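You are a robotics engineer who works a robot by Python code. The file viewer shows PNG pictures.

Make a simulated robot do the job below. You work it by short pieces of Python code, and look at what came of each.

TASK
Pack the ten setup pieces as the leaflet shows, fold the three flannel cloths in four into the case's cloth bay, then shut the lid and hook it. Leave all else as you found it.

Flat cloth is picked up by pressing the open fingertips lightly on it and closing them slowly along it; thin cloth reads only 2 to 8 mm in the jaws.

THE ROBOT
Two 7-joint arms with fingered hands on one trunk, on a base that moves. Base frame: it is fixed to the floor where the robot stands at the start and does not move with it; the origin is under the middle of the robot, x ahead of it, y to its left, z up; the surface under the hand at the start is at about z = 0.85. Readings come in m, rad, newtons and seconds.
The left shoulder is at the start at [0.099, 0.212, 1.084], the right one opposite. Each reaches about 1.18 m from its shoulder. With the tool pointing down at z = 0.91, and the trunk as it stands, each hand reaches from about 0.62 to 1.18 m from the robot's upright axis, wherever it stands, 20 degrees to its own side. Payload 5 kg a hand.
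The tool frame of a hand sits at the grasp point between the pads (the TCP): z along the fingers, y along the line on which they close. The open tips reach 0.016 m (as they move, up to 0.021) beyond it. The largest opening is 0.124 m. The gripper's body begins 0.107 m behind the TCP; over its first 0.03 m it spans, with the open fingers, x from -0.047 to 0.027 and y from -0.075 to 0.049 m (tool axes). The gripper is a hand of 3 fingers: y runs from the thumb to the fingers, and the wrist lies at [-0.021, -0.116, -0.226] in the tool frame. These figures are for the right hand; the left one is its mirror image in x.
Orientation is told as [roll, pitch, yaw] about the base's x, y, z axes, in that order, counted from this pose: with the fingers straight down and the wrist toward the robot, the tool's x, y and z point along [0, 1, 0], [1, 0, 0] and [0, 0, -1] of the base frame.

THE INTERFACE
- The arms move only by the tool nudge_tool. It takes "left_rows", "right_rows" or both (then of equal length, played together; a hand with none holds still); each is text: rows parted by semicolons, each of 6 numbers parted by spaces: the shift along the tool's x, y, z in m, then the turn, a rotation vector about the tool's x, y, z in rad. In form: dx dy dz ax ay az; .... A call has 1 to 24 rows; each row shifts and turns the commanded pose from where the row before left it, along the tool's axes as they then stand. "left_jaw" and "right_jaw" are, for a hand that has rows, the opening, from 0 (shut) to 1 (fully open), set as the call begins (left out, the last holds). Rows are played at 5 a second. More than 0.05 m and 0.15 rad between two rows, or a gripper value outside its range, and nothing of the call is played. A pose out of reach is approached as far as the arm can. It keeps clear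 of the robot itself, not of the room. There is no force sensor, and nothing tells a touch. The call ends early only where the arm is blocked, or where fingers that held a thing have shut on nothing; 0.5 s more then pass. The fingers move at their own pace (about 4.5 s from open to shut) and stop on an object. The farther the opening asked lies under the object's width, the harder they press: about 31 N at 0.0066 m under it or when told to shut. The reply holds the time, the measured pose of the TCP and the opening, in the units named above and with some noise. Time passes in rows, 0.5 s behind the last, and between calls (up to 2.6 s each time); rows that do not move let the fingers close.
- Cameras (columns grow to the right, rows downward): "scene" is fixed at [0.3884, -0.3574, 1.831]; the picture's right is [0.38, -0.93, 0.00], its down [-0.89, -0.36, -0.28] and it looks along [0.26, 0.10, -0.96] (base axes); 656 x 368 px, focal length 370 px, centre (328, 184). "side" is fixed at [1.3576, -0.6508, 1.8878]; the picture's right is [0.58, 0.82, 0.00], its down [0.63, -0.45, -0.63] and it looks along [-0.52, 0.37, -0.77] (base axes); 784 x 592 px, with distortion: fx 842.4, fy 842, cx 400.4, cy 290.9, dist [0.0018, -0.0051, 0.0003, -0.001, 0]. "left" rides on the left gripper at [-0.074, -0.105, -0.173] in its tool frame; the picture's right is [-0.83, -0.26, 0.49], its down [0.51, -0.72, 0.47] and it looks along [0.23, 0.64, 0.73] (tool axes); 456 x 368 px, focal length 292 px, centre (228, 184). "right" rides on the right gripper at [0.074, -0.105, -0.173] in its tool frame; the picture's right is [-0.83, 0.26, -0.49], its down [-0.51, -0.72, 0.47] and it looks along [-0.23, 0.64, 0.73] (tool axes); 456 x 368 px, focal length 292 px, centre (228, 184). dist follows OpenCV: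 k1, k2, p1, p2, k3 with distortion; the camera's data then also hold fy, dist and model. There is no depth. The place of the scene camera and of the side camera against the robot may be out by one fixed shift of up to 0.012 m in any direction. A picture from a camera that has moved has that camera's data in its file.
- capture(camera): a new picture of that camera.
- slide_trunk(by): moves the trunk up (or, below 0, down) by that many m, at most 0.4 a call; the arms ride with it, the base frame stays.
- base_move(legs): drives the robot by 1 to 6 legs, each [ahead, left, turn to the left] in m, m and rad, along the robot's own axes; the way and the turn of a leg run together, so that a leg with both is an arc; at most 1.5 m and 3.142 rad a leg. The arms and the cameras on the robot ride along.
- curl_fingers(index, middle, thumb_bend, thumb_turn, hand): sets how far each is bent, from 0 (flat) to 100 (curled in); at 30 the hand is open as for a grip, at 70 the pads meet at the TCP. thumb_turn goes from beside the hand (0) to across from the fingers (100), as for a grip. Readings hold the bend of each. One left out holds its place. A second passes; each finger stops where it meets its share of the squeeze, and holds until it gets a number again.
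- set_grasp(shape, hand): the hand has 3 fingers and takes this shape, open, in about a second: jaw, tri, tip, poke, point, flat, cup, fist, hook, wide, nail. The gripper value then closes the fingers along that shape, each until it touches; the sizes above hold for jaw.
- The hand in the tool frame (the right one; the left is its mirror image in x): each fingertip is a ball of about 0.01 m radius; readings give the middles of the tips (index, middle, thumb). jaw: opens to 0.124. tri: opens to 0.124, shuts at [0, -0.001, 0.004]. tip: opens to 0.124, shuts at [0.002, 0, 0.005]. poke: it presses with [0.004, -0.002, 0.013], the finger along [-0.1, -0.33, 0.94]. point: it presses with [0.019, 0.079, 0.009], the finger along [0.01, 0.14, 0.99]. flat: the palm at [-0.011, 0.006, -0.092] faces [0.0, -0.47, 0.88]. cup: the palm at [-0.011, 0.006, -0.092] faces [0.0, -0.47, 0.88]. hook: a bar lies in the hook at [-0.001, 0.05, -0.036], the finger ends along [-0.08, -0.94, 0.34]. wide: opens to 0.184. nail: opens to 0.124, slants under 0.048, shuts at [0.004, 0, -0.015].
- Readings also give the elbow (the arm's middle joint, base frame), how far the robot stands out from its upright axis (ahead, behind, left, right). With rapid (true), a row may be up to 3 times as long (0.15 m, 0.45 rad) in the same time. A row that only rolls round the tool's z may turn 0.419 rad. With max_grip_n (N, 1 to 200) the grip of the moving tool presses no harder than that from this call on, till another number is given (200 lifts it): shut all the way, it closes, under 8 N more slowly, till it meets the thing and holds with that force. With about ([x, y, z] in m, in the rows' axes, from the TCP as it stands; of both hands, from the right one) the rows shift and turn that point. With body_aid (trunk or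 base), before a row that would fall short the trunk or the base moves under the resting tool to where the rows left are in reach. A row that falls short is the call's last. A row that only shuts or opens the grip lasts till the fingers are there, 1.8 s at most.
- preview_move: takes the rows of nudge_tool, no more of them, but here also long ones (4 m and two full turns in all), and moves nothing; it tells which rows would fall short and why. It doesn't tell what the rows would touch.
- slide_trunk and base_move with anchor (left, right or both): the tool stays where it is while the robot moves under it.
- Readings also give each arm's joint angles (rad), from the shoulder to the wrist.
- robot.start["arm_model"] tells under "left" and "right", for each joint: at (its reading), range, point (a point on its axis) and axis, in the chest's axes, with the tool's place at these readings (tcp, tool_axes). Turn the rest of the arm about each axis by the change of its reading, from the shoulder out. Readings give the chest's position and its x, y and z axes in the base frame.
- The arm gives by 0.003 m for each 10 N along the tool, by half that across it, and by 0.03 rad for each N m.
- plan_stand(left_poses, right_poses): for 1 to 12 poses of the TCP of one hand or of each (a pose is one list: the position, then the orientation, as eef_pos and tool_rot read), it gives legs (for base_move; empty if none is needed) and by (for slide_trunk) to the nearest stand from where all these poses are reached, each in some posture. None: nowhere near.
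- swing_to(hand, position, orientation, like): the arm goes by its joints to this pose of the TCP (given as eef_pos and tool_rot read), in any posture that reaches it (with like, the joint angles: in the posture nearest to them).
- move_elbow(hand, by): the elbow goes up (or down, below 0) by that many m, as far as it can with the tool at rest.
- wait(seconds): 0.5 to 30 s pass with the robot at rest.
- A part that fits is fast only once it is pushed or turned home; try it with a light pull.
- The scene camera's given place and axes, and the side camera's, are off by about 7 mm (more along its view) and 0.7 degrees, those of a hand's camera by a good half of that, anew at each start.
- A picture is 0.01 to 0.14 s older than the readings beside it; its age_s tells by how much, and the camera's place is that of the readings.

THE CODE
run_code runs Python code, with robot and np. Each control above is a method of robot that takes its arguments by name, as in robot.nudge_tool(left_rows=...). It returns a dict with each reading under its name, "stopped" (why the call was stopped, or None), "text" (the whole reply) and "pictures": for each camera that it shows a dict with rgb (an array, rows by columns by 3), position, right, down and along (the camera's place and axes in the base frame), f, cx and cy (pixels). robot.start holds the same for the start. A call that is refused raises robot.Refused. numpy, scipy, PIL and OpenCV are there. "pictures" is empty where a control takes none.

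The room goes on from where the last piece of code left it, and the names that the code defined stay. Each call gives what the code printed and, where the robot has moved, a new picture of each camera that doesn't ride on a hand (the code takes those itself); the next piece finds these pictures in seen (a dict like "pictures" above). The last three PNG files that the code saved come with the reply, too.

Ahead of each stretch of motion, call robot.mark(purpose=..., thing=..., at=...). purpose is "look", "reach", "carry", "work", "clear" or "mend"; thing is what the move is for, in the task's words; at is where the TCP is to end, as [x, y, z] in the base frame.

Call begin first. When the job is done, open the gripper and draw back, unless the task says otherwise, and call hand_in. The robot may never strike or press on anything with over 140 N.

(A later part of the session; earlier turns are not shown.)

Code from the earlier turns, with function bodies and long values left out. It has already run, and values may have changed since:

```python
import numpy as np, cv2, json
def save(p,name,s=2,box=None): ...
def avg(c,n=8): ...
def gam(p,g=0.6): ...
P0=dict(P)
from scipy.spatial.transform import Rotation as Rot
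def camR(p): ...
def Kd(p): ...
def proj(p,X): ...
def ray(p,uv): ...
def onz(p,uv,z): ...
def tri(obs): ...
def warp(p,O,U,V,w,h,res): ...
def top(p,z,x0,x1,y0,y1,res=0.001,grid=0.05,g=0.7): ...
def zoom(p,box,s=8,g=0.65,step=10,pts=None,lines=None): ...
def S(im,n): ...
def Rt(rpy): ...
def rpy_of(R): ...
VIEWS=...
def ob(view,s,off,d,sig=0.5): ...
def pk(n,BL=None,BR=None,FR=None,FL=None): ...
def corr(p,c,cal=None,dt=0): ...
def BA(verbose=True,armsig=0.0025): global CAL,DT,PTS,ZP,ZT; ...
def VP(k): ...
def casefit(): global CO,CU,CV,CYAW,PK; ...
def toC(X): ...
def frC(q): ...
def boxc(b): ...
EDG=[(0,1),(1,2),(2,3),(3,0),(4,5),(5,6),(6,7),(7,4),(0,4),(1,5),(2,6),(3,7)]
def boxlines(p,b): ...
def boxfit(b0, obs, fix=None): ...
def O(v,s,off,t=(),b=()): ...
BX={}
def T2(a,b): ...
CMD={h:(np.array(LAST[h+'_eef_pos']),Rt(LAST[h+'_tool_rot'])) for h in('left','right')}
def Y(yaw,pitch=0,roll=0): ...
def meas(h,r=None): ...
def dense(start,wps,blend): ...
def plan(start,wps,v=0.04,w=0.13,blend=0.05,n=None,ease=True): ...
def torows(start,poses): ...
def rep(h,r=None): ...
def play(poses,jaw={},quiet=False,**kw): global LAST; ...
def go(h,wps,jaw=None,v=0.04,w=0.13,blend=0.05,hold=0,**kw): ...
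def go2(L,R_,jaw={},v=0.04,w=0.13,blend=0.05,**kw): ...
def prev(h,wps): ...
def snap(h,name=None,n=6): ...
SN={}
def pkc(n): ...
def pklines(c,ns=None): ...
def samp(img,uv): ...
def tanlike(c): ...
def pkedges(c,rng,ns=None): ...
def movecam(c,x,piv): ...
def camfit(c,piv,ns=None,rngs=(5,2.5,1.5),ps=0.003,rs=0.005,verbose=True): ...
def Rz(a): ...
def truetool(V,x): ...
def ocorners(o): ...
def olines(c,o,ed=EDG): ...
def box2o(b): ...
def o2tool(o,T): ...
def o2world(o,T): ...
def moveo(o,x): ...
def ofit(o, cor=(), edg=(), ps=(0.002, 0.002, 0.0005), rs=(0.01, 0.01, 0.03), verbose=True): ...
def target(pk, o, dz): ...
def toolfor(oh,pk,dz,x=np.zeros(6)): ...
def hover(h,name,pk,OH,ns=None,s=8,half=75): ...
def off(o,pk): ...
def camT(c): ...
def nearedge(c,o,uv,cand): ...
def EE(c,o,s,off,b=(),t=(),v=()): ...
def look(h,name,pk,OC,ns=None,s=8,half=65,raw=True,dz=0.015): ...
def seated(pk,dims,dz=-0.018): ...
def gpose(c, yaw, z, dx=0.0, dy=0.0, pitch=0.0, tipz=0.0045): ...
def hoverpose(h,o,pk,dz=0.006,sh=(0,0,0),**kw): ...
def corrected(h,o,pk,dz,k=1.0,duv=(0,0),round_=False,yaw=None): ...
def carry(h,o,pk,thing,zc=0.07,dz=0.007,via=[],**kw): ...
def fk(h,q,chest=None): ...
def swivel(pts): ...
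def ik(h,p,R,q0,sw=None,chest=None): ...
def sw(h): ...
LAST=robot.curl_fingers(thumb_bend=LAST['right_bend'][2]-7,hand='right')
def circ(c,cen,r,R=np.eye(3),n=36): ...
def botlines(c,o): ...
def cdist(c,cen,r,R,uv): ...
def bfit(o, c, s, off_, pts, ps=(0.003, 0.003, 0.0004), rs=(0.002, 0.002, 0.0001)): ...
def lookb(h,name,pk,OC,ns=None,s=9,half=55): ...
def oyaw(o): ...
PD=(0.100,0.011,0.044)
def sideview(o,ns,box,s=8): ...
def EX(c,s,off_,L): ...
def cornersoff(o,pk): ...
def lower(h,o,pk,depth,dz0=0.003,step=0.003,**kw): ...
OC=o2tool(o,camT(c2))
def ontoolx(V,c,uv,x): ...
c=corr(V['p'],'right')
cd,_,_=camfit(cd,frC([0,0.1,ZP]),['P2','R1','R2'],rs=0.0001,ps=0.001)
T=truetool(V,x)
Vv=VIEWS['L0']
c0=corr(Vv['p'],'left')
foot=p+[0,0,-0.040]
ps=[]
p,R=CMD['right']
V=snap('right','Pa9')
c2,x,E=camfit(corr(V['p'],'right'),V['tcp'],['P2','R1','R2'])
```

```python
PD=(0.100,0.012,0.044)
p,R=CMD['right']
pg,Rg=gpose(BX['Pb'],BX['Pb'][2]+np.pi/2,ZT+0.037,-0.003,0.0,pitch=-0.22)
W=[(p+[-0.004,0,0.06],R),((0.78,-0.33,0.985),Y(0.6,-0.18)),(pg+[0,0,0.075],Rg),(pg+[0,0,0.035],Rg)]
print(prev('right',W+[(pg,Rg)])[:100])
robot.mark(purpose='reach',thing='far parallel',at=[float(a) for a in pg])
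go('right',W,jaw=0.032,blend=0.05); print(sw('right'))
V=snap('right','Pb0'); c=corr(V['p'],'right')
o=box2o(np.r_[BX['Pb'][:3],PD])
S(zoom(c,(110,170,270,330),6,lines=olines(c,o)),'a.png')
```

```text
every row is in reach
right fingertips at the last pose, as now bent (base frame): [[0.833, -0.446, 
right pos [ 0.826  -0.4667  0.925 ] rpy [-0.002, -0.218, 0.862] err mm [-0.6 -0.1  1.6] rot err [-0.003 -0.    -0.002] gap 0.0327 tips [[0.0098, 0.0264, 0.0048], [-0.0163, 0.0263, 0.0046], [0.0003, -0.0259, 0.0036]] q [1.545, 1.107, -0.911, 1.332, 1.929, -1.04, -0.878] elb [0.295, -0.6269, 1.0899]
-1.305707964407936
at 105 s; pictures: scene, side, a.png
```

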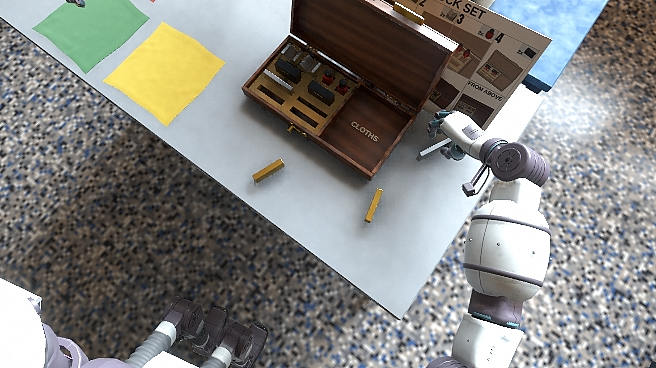

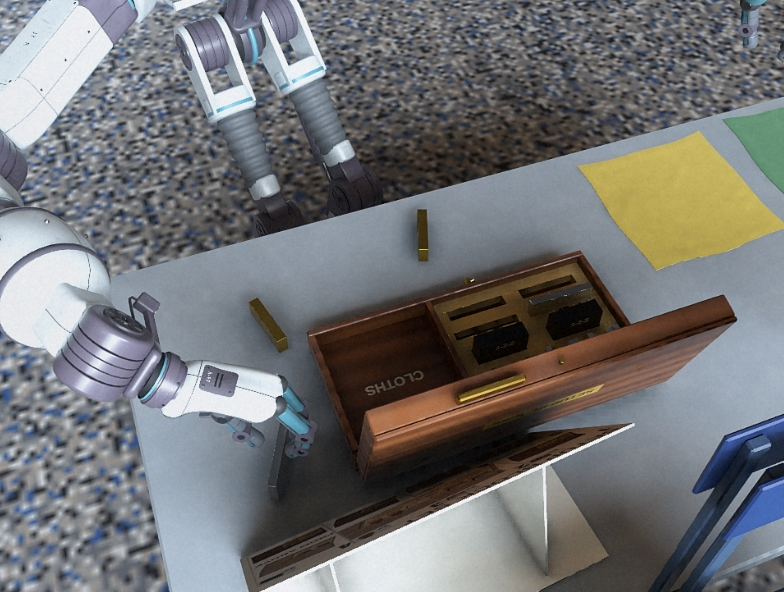

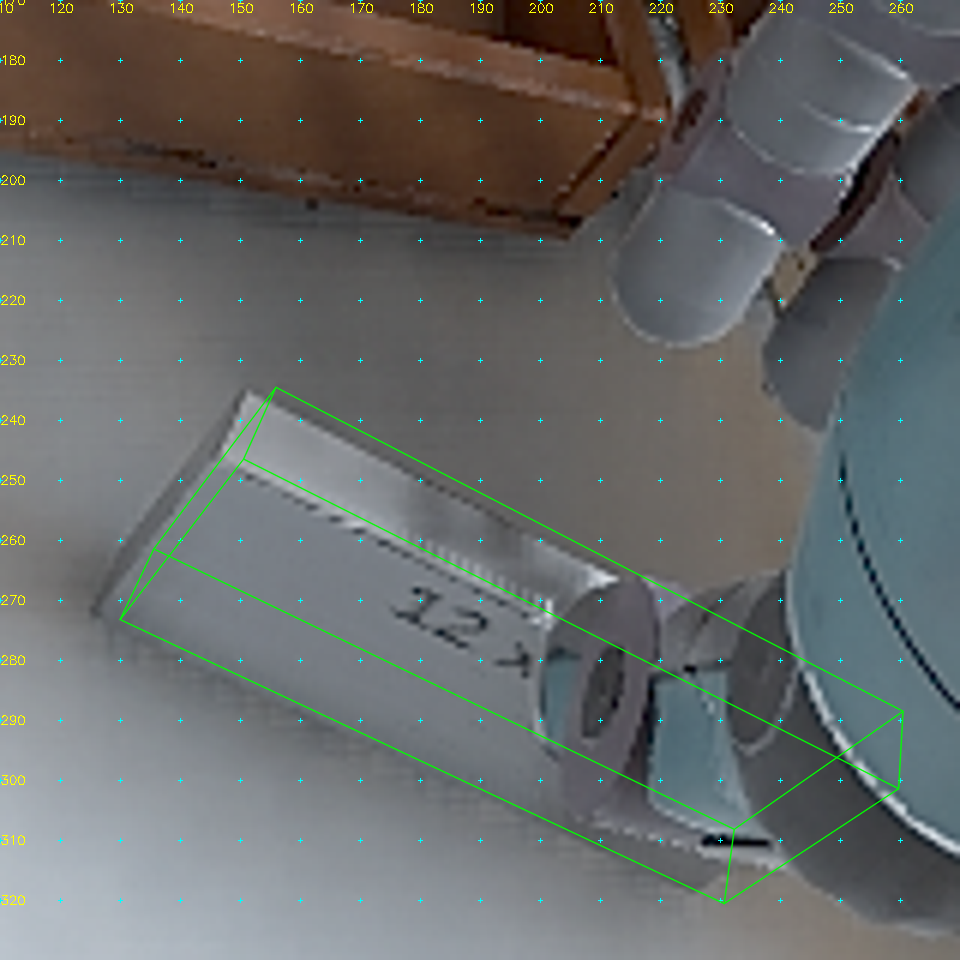

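```python
cor=O(c,6,(110,170),[(247,389),(216,460)],[(91,614)]); edg=EE(c,o,6,(110,170),t=[(540,624),(600,566)],b=[(550,828),(690,893)])
o2=ofit(o,cor,edg,ps=(.003,.003,.003),rs=(.004,.004,.01))
d=o2[0]-o[0]
cd=corr(avg('side'),'side'); cs=corr(avg('scene'),'scene')
tp=V['tcp']+V['tips']@V['R'].T
def balls(c,X,r=0.0095):
    L=[]
    for x_ in X:
        n=x_-c['position']; n/=np.linalg.norm(n); a=np.cross(n,[0,0,1]); a/=np.linalg.norm(a); L+=circ(c,x_,r,np.c_[a,np.cross(n,a),n])
    return L
S(np.hstack([zoom(cd,(225,400,325,480),8,lines=balls(cd,tp),step=0),zoom(cd,(225,400,325,480),8,lines=balls(cd,tp-d)+olines(cd,o),step=0)]),'b.png')
print(proj(c,PTS['case_BR']+d),np.array([672,112])/6+(110,170))
```

```text
ofit d mm [-1.62  2.51 -3.4 ] rot [ 0.0026 -0.      0.0061] res px [ 0.  -0.2 -0.3 -0.1  0.5  0.6  0.1  0.1 -0.5 -0.2]
[[223.18919384 188.89548969]] [222.         188.66666667]
at 105 s; pictures: b.png
```

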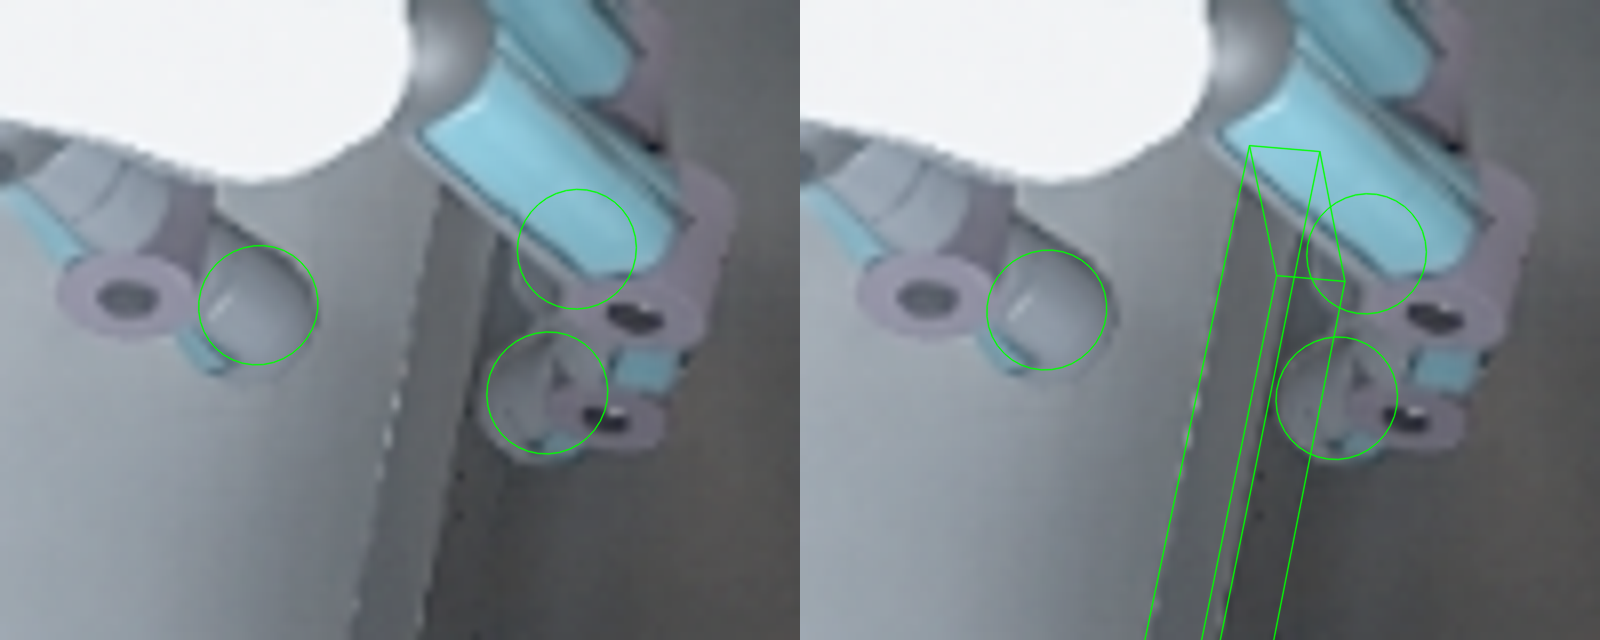

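```python
o=ofit(moveo(o,np.array([0,0,-0.0018,0,0,0])),cor,edg,ps=(.004,.004,.0003),rs=(.004,.004,.01))
pg,Rg=gpose(o[0],oyaw(o)+np.pi/2,o[0][2]+0.037,-0.003,0.0,pitch=-0.22)
go('right',[(pg+[0,0,0.02],Rg),(pg,Rg)],v=0.018,blend=0.005,quiet=True)
play({'right':[CMD['right']]*2},{'right':0.0})
V=snap('right','Pb1'); c=corr(V['p'],'right')
S(zoom(c,(120,160,280,320),6,lines=olines(c,o)),'a.png')
```

```text
ofit d mm [-2.45  1.85 -0.05] rot [ 0.0032 -0.0006  0.0079] res px [ 0.  -0.3 -0.3 -0.1  0.4  0.8  0.2  0.1 -0.5 -0. ]
right pos [ 0.8234 -0.4656  0.8876] rpy [-0.002, -0.216, 0.871] err mm [-0.7 -0.9  1. ] rot err [-0.004  0.001 -0.   ] gap 0.0072 tips [[0.0048, 0.0114, 0.0034], [-0.0159, 0.0116, 0.0046], [-0.0013, -0.0141, 0.0026]] q [1.489, 1.094, -0.902, 1.319, 1.937, -1.009, -0.927] elb [0.293, -0.6241, 1.075]
at 108 s; pictures: scene, side, a.png
```

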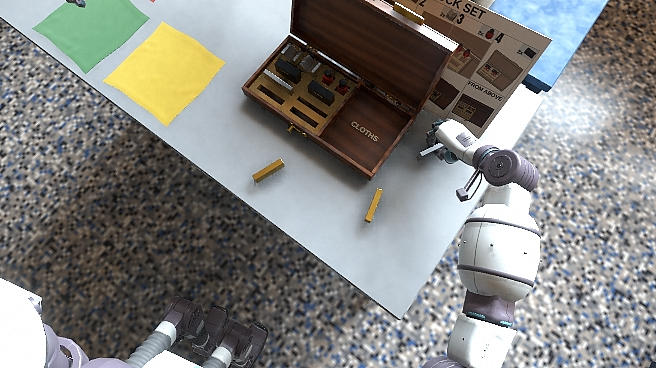

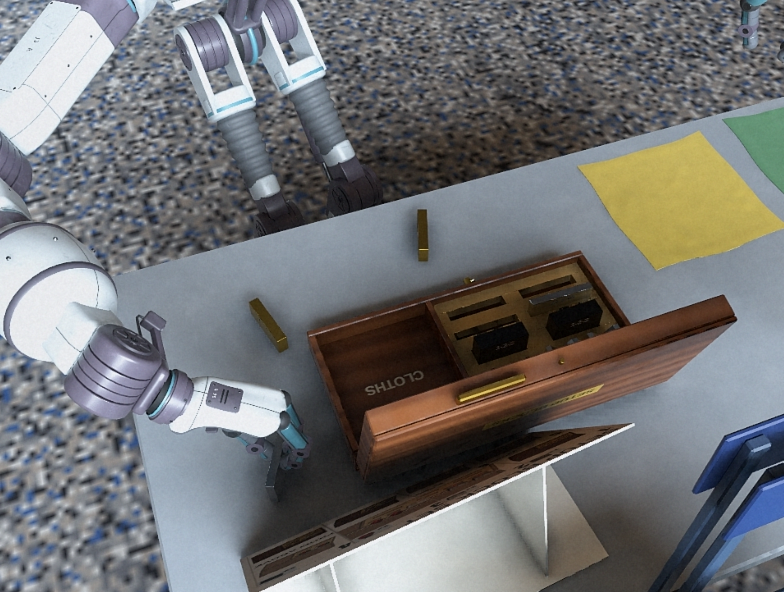

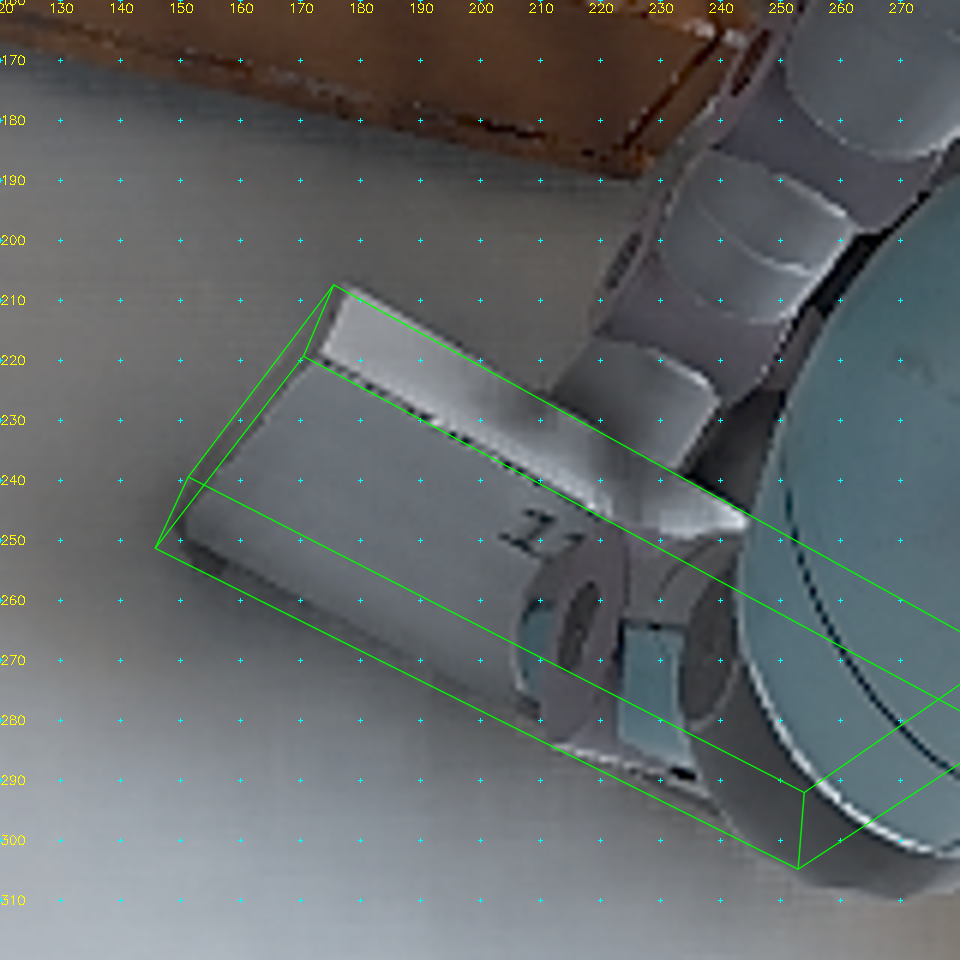

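```python
o=moveo(o,np.array([0.002,0.001,0.001,0.04,-0.04,0]))
o=ofit(o,O(c,6,(120,160),[(347,284),(317,360)],[(182,533)]),EE(c,o,6,(120,160),t=[(610,519),(745,513),(545,396)],b=[(500,698),(350,618)]),ps=(.004,.004,.001),rs=(.08,.08,.03))
print('tilt',np.degrees(np.arccos(o[1][2,2])),o[0])
OC=o2tool(o,camT(c))
p,R=corrected('right',o,'P2',0.008,duv=(-0.002,0.0)); p0,R0_=CMD['right']; print(p,rpy_of(R))
W=[(p0+[-0.004,0,0.075],R0_),((0.785,-0.32,0.972),Y(0.3,-0.15)),(np.r_[p[:2],0.968],R),(p,R)]
t=prev('right',W); print(t[:100])
robot.mark(purpose='carry',thing='far parallel',at=[float(p[0]),float(p[1]),float(p[2]-0.015)])
if t.startswith('every') and go('right',W,blend=0.035):
    print(sw('right')); V,c2,x,o,box=look('right','Pb2','P2',OC,['P2','R1','R2'],s=5,half=85,raw=False)
    S(zoom(c2,(135,195,255,295),10,g=0.6,lines=olines(c2,o)),'b.png')
    cd=sideview(o,['R1','R2'],(440,285,530,350),s=12)
```

```text
ofit d mm [ 1.8  -0.31 -0.35] rot [ 0.0052 -0.0186 -0.0244] res px [ 0.5  0.2 -0.3 -0.1 -0.1 -0.1 -0.1  0.3  0.4  0.7  0.1]
tilt 4.3858413228831665 [ 0.83084845 -0.46524165  0.84583735]
[ 0.81717979 -0.10219733  0.92359102] [ 0.01584134 -0.14505371 -0.22818165]
every row is in reach
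right fingertips at the last pose, as now bent (base frame): [[0.829, -0.1, 0.
right pos [ 0.8168 -0.1023  0.9231] rpy [0.01, -0.148, -0.225] err mm [-0.4 -0.1 -0.5] rot err [-0.006 -0.002  0.002] gap 0.0063 tips [[0.0112, 0.0116, 0.0044], [-0.0144, 0.0124, 0.006], [-0.0001, -0.0134, 0.0032]] q [1.676, 0.641, -1.18, 1.876, 0.513, -1.567, 1.279] elb [0.4529, -0.471, 1.0449]
-1.2305281869464206
camfit n 231 inl 230 med 0.09 shift mm [ 0.9   1.21 -0.2 ] rot [-0.0055 -0.0019 -0.0018] bias -0.29 sd [0.19 0.16 0.37 5.51 3.82 2.31]
box (121, 178, 291, 348)
offset from pocket (u,v,z) mm [0.32 0.05 6.26] yaw deg 0.08 tilt (u,v) deg [-0.56  0.49]
camfit n 45 inl 44 med 0.08 shift mm [-0.06 -0.05 -0.06] rot [ 0. -0.  0.] bias -0.13 sd [0.44 0.55 0.77 0.1  0.1  0.1 ]
at 111 s; pictures: scene, side, b.png, c.png
```

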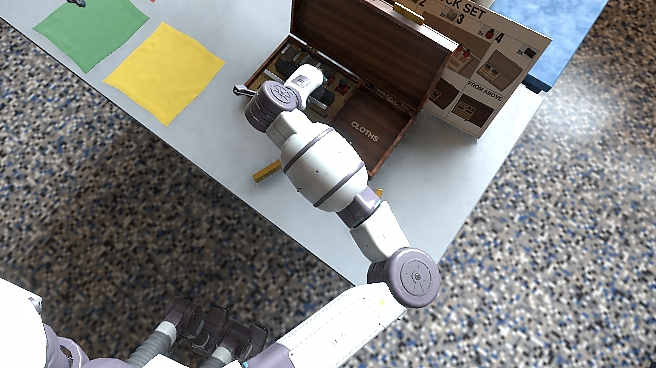

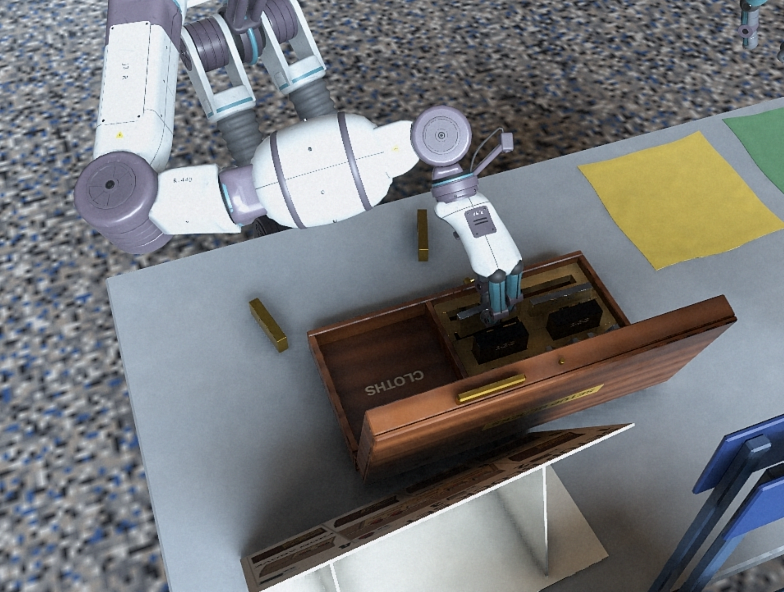

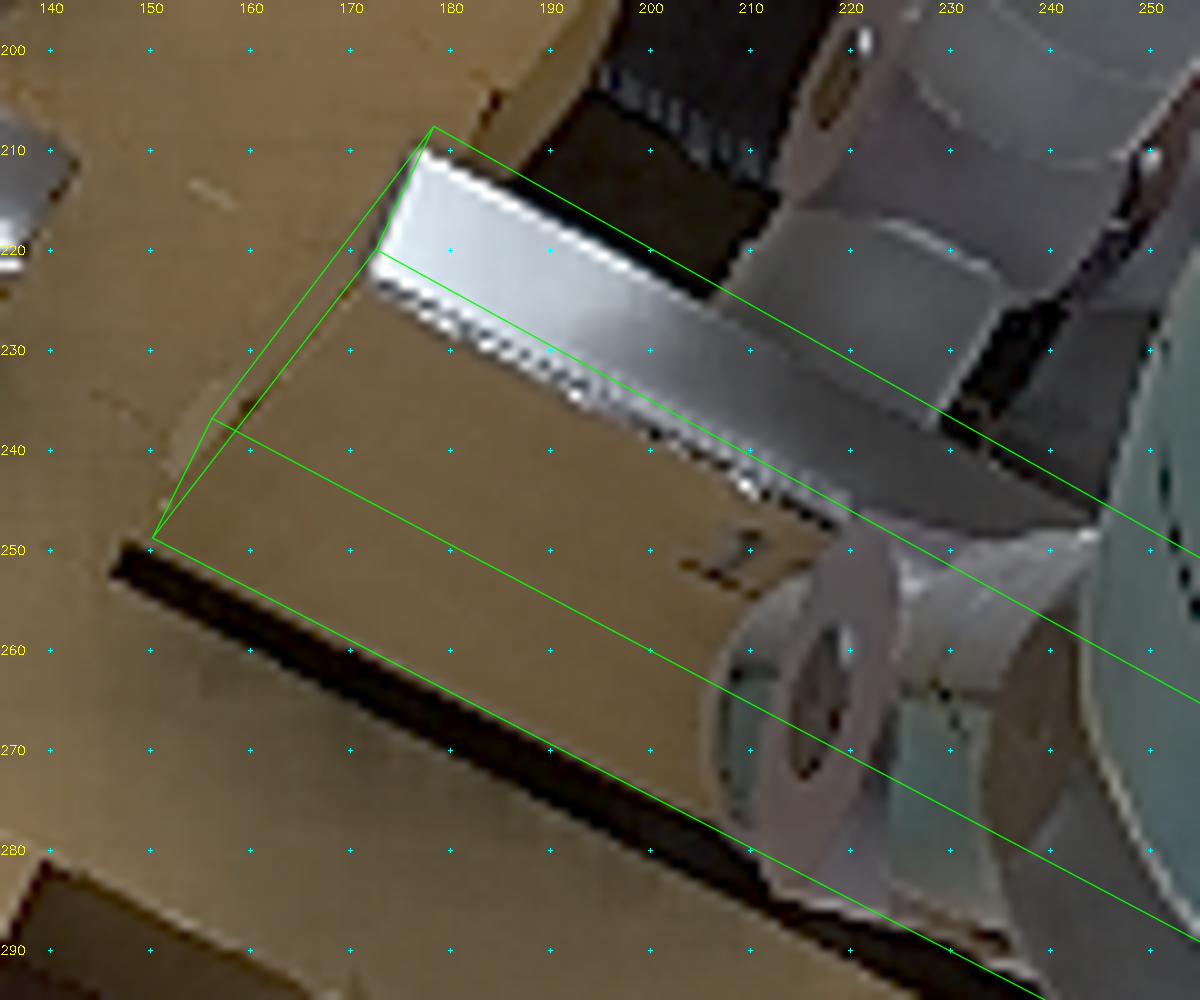

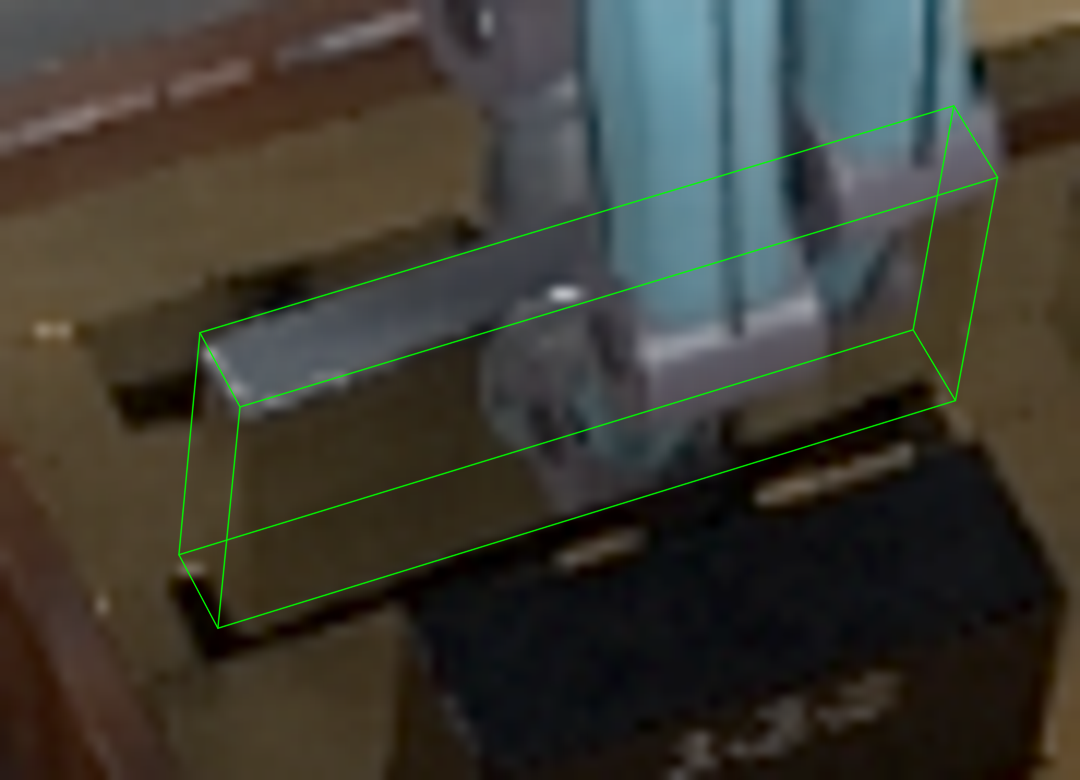

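```python
cor=O(c2,10,(135,195),[(420,147),(369,274)],[(134,538)])+O(cd,12,(440,285),[(203,343),(243,416)],[(226,638),(187,565)])
edg=EE(c2,o,10,(135,195),b=[(400,676),(720,830)],t=[(700,297),(1085,517),(840,525)])+EE(cd,o,12,(440,285),b=[(400,577),(740,447),(925,381)],t=[(480,243)])
print([e[2] for e in edg])
o=ofit(o,cor,edg,ps=(.003,.003,.003),rs=(.05,.05,.05)); off(o,'P2'); cornersoff(o,'P2')
S(zoom(c2,(135,195,255,295),8,g=0.6,lines=olines(c2,o),step=0),'b.png'); S(zoom(cd,(440,285,530,350),10,g=0.5,lines=olines(cd,o),step=0),'c.png')
```

```text
[(1, 2), (1, 2), (7, 4), (7, 4), (5, 6), (3, 0), (3, 0), (2, 3), (5, 6)]
ofit d mm [ 0.12  1.01 -0.32] rot [ 0.013  -0.0292  0.0273] res px 0.27
offset from pocket (u,v,z) mm [0.18 1.06 5.94] yaw deg 1.65 tilt (u,v) deg [-2.   -0.69]
[[7.6, -48.8, 5.6], [-4.4, -49.1, 5.2], [-7.3, 50.9, 6.3], [4.7, 51.2, 6.7]] half 7.05 51.35000000000001
at 111 s; pictures: b.png, c.png
```

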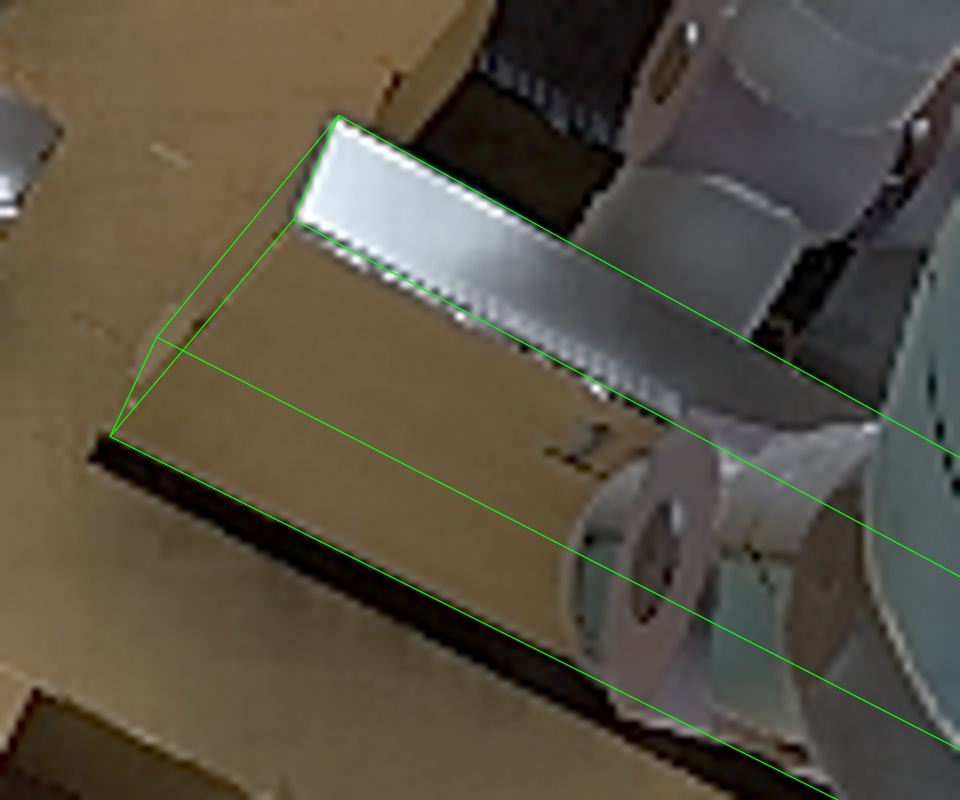

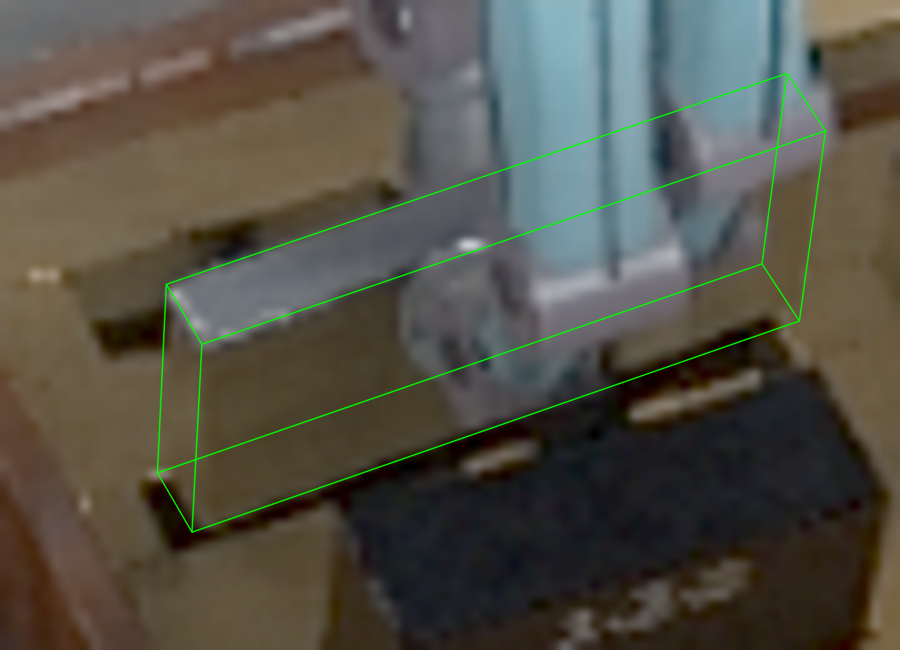

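```python
e2=[e if i!=7 else (e[0],e[1],(3,0)) for i,e in enumerate(edg)]
oA=ofit(o,cor,e2,ps=(.003,.003,.003),rs=(.05,.05,.05)); off(oA,'P2'); cornersoff(oA,'P2')
oB=ofit(o,cor,e2[:6]+e2[8:],ps=(.003,.003,.003),rs=(.05,.05,.05)); off(oB,'P2'); cornersoff(oB,'P2')
o=oB; OC=o2tool(o,camT(c2))
p,R=corrected('right',o,'P2',0.0025,k=1.0,duv=(0,-0.0004))
foot=target('P2',None,0.0025); D=Rot.from_rotvec(-0.025*CV).as_matrix(); p,R=foot+D@(p-foot),D@R
play({'right':[(p+[0,0,0.001],R),(p,R)]})
V,c2,x,o,box=look('right','Pb3','P2',OC,['P2','R1','R2'],s=5,half=85,raw=False)
S(zoom(c2,(135,195,255,295),9,g=0.6,lines=olines(c2,o,[(1,2),(2,3),(5,6),(6,7),(7,4),(2,6)]),step=0),'b.png')
cd=sideview(o,['R1','R2'],(440,285,530,350),s=11)
```

```text
ofit d mm [-0.13  0.56  0.55] rot [ 0.0094 -0.0052  0.0092] res px 0.22
offset from pocket (u,v,z) mm [-0.09  1.57  6.49] yaw deg 2.18 tilt (u,v) deg [-2.15 -1.3 ]
[[7.8, -48.2, 5.7], [-4.2, -48.6, 5.2], [-8.0, 51.3, 7.3], [4.0, 51.7, 7.8]] half 7.05 51.35000000000001
ofit d mm [ 0.09  0.19 -0.02] rot [ 0.0028 -0.0038 -0.0004] res px 0.24
offset from pocket (u,v,z) mm [0.22 1.26 5.91] yaw deg 1.63 tilt (u,v) deg [-2.17 -0.9 ]
[[7.6, -48.5, 5.4], [-4.4, -48.9, 5.0], [-7.2, 51.1, 6.4], [4.8, 51.4, 6.9]] half 7.05 51.35000000000001
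right pos [ 0.8168 -0.1045  0.9199] rpy [-0.002, -0.129, -0.253] err mm [-0.6 -1.3 -0.3] rot err [-0.002  0.004  0.001] gap 0.0063 tips [[0.0088, 0.0119, 0.0041], [-0.0153, 0.0131, 0.0051], [-0.0004, -0.0141, 0.0025]] q [1.677, 0.628, -1.18, 1.859, 0.52, -1.599, 1.286] elb [0.456, -0.466, 1.044]
camfit n 222 inl 222 med 0.09 shift mm [0.95 1.67 0.29] rot [-0.0014 -0.0009  0.0001] bias -0.25 sd [0.2  0.13 0.32 3.75 3.89 1.53]
box (119, 178, 289, 348)
offset from pocket (u,v,z) mm [-0.2  -0.65  2.87] yaw deg 0.06 tilt (u,v) deg [-0.99 -0.31]
camfit n 44 inl 44 med 0.07 shift mm [-0.05 -0.16 -0.08] rot [-0.  0. -0.] bias -0.18 sd [0.44 0.55 0.78 0.1  0.1  0.1 ]
at 112 s; pictures: scene, side, b.png, c.png
```

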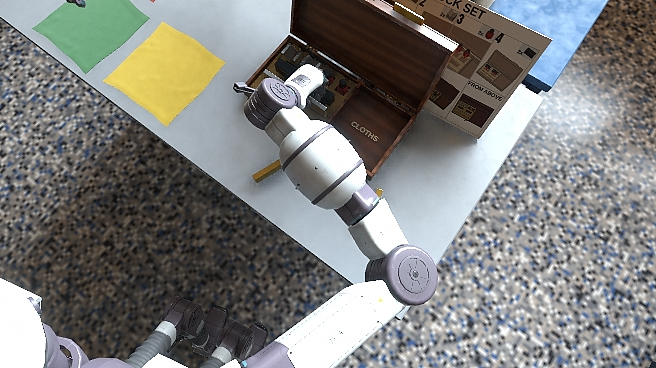

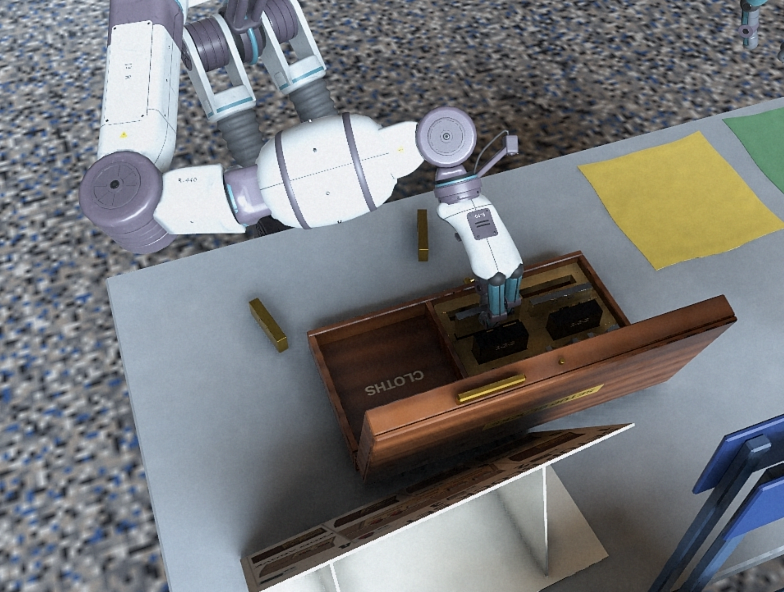

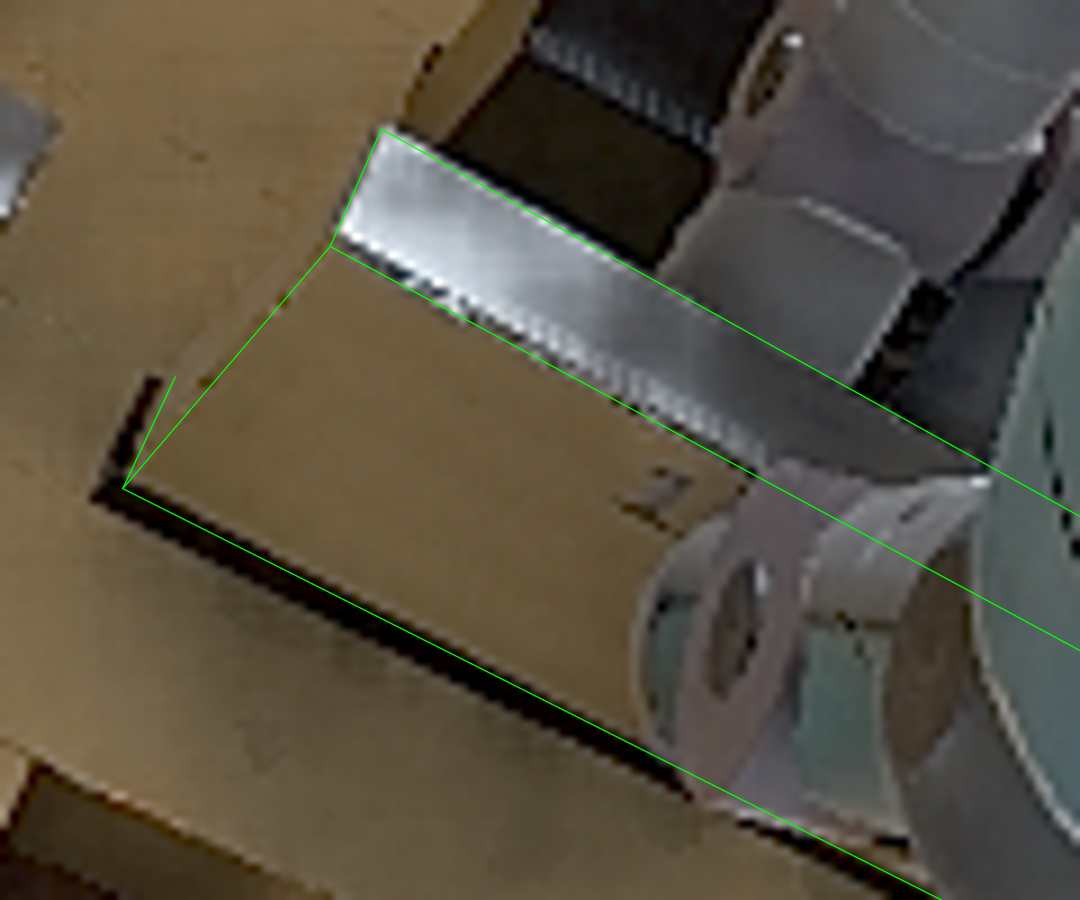

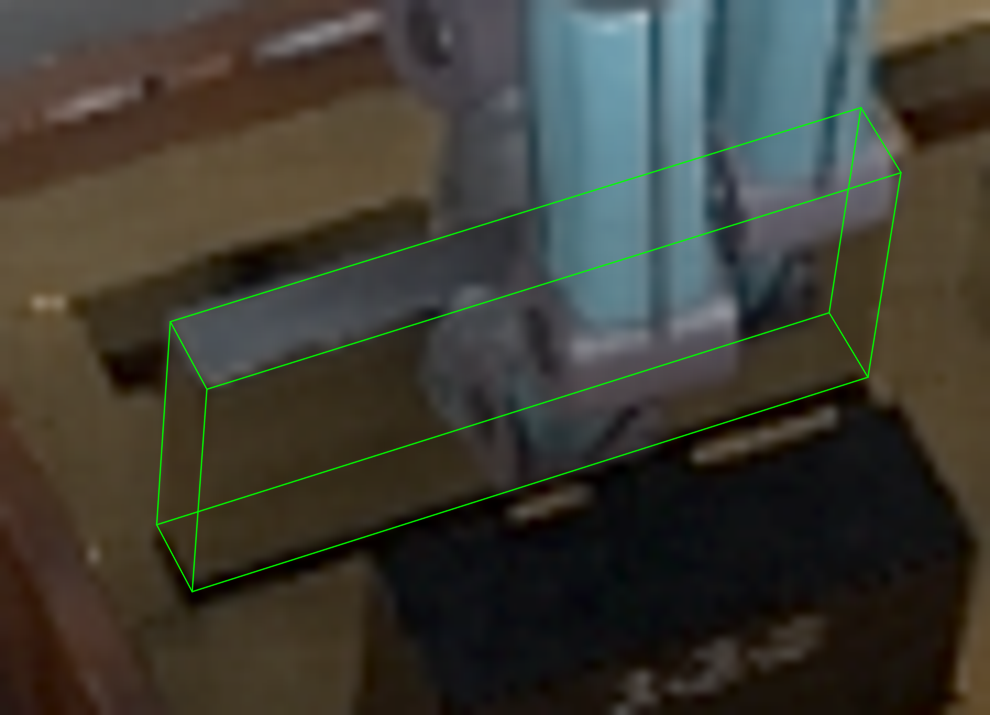

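```python
cor=O(c2,9,(135,195),[(384,125),(334,238)],[(123,480)])+O(cd,11,(440,285),[(171,319),(209,384)],[(192,584)])
edg=EX(c2,9,(135,195),[((400,622),(1,2)),((640,738),(1,2)),((900,870),(1,2)),((660,275),(7,4)),((985,465),(7,4))])+EX(cd,11,(440,285),[((360,535),(3,0)),((680,436),(3,0)),((850,383),(3,0))])
o=ofit(o,cor,edg,ps=(.003,.003,.001),rs=(.02,.02,.02)); off(o,'P2'); cornersoff(o,'P2'); OC=o2tool(o,camT(c2))
p,R=CMD['right']; a=(oyaw(o)-CYAW+np.pi/4)%(np.pi/2)-np.pi/4; d=target('P2',None,0)-0.0002*CV-o[0]; R=Rz(-a)@R; p=p+[d[0],d[1],0]; dz=-d[2]
play({'right':[(p-[0,0,z],R) for z in(0.0005,0.0015,dz,dz+0.002,dz+0.0045,dz+0.007)]})
V,c2,x,o,box=look('right','Pb4','P2',OC,['R1','R2','P2'],s=5,half=85,raw=False)
```

```text
ofit d mm [0.28 0.08 0.63] rot [-0.0011 -0.0055 -0.0028] res px 0.16
offset from pocket (u,v,z) mm [ 0.05 -0.51  3.5 ] yaw deg -0.1 tilt (u,v) deg [-1.31 -0.33]
[[6.0, -50.5, 3.4], [-6.0, -50.5, 3.1], [-5.9, 49.5, 3.6], [6.1, 49.5, 3.9]] half 7.05 51.35000000000001
right pos [ 0.8168 -0.1035  0.9102] rpy [-0.002, -0.132, -0.25] err mm [-0.6 -0.6  0.5] rot err [-0.003  0.001  0.002] gap 0.0063 tips [[0.0079, 0.0122, 0.0034], [-0.0153, 0.0131, 0.0051], [-0.0004, -0.0141, 0.0025]] q [1.665, 0.628, -1.185, 1.857, 0.504, -1.587, 1.29] elb [0.455, -0.466, 1.0391]
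camfit n 221 inl 219 med 0.09 shift mm [0.87 1.54 0.44] rot [-0.0025 -0.0003 -0.0005] bias -0.26 sd [0.21 0.12 0.36 4.12 4.58 1.72]
box (120, 177, 290, 347)
offset from pocket (u,v,z) mm [-0.25  0.22 -6.  ] yaw deg -0.02 tilt (u,v) deg [-1.43 -0.25]
at 113 s; pictures: scene, side, b.png
```

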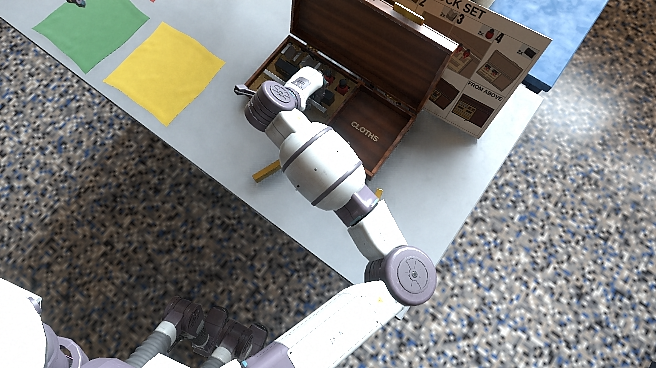

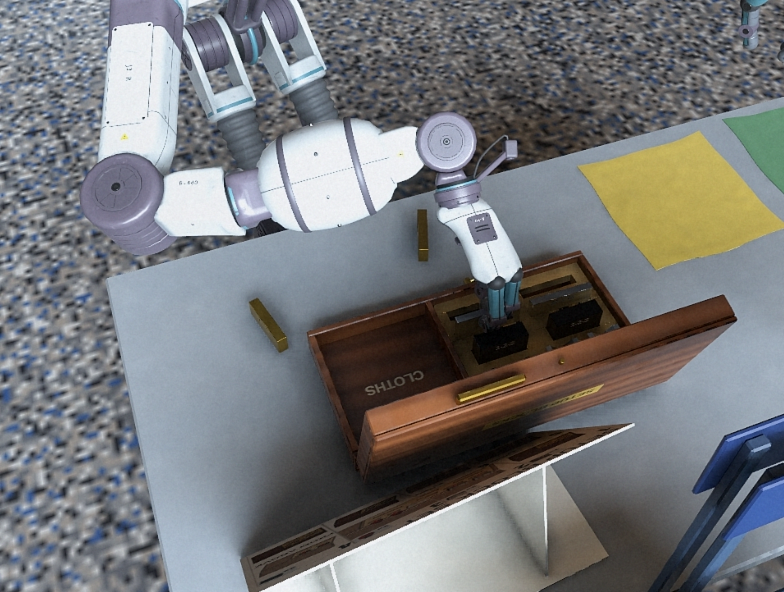

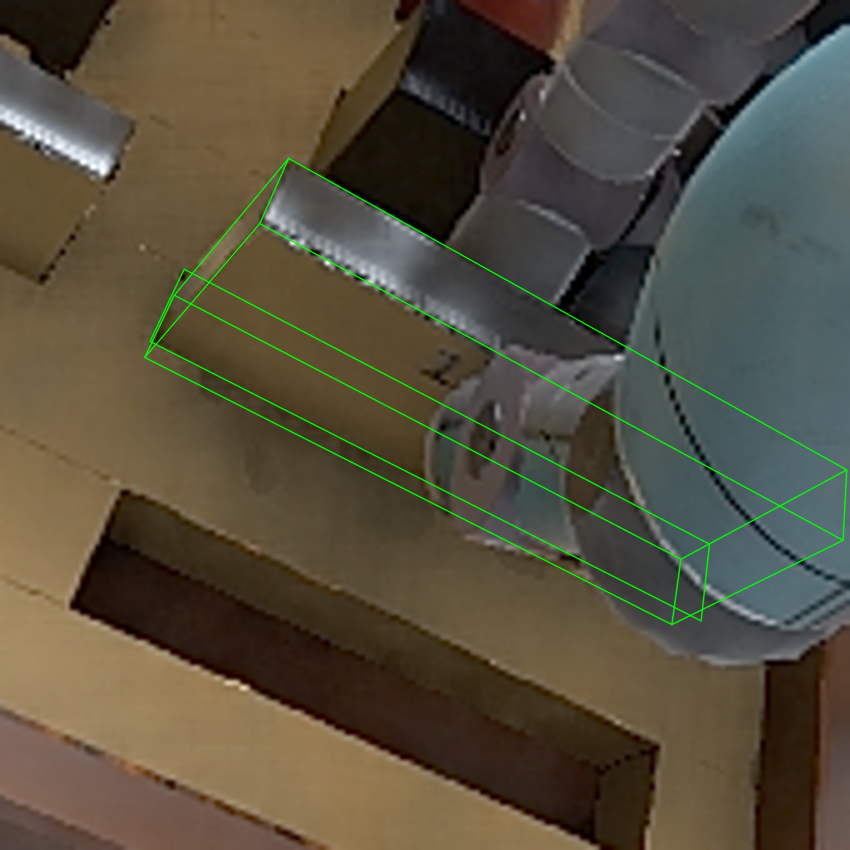

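```python
p,R=CMD['right']
robot.mark(purpose='clear',thing='far parallel',at=[float(p[0]),float(p[1]),0.97])
play({'right':[(p,R),(p+[0,0,0.001],R),(p+[0,0,0.002],R),(p+[0,0,0.004],R)]},{'right':0.020},quiet=True); print(LAST['right_finger_gap'])
def topC(c,z,u0,u1,v0,v1,res=0.0004,grid=0.01,g=0.6):
    w=int((v1-v0)/res);h=int((u1-u0)/res); im=gam(warp(c,frC([u1,v1,z]),-CV,-CU,w,h,res),g).copy()
    for u in np.arange(np.ceil(u0/grid)*grid,u1,grid):
        i=int(round((u1-u)/res)); cv2.putText(im,'%d'%round(u*1e3),(2,i+4),0,0.38,(255,255,0),1)
        for v in np.arange(np.ceil(v0/grid)*grid,v1,grid): cv2.drawMarker(im,(int(round((v1-v)/res)),i),(0,255,255),cv2.MARKER_CROSS,3,1)
    for k,v in enumerate(np.arange(np.ceil(v0/grid)*grid,v1,grid)):
        if k%2==0: cv2.putText(im,'%d'%round(v*1e3),(int(round((v1-v)/res))-12,12),0,0.38,(255,255,0),1)
    return im
c0=corr(P0['side'],'side')
S(np.vstack([topC(c0,ZC,-0.13,0.02,-0.24,0.24),topC(corr(P0['scene'],'scene'),ZC,-0.13,0.13,-0.24,0.24)]),'a.png')
for h,n,a in [('right','Rb',-0.006),('right','Ra',-0.599),('left','Ra',-0.599)]:
    b=BX[n]; print(h,n,prev(h,[((b[0],b[1],0.97),Y(a)),((b[0],b[1],0.876),Y(a))])[:250])
print(prev('right',[((0.78,-0.098,0.97),Y(1.32)),((0.78,-0.098,0.89),Y(1.32)),((0.81,0.019,0.97),Y(1.32)),((0.81,0.019,0.89),Y(1.32))])[:200])
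```

```text
0.0222
Traceback (most recent call last):
  File "code66", line 14, in <module>
    S(np.vstack([topC(c0,ZC,-0.13,0.02,-0.24,0.24),topC(corr(P0['scene'],'scene'),ZC,-0.13,0.13,-0.24,0.24)]),'a.png')
                         ^^
NameError: name 'ZC' is not defined
at 116 s; pictures: scene, side
```

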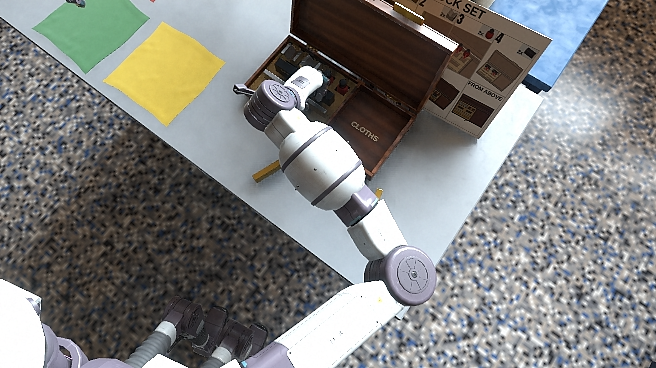

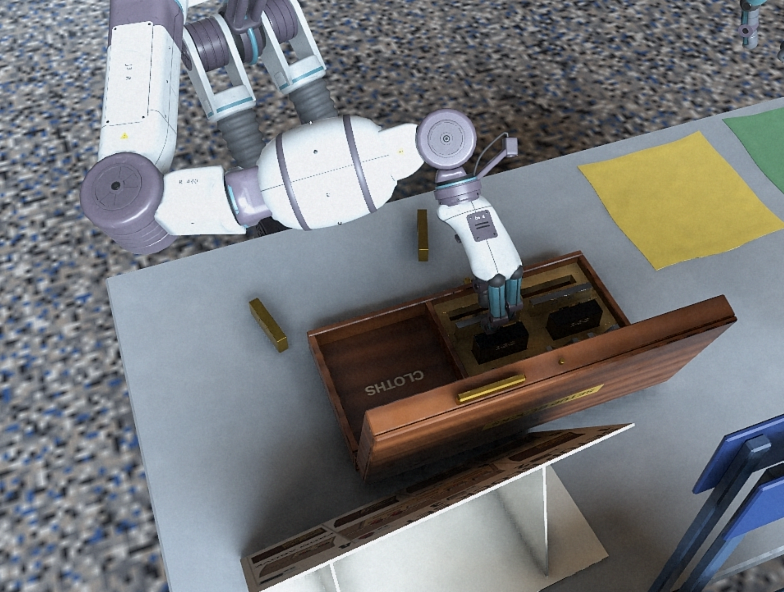

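```python
ZC=0.8908
S(np.vstack([topC(c0,ZC,-0.13,0.02,-0.24,0.24),topC(corr(P0['scene'],'scene'),ZC,-0.13,0.13,-0.24,0.24)]),'a.png')
for h,n,a in [('right','Rb',-0.006),('right','Ra',-0.599),('left','Ra',-0.599)]:
    b=BX[n]; print(h,n,prev(h,[((b[0],b[1],0.97),Y(a)),((b[0],b[1],0.876),Y(a))])[:250])
print(prev('right',[((0.78,-0.098,0.97),Y(1.32)),((0.78,-0.098,0.89),Y(1.32)),((0.81,0.019,0.97),Y(1.32)),((0.81,0.019,0.89),Y(1.32))])[:200])
```

```text
right Rb every row is in reach
right fingertips at the last pose, as now bent (base frame): [[0.638, -0.36, 0.873], [0.64, -0.385, 0.872], [0.598, -0.369, 0.874]]
right Ra every row is in reach
right fingertips at the last pose, as now bent (base frame): [[0.623, -0.073, 0.872], [0.611, -0.094, 0.871], [0.585, -0.058, 0.873]]
left Ra every row is in reach
left fingertips at the last pose, as now bent (base frame): [[0.618, -0.089, 0.871], [0.632, -0.069, 0.871], [0.58, -0.053, 0.873]]
every row is in reach
right fingertips at the last pose, as now bent (base frame): [[0.805, 0.039, 0.885], [0.83, 0.035, 0.884], [0.804, -0.002, 0.887]]
at 116 s; pictures: scene, side, a.png
```

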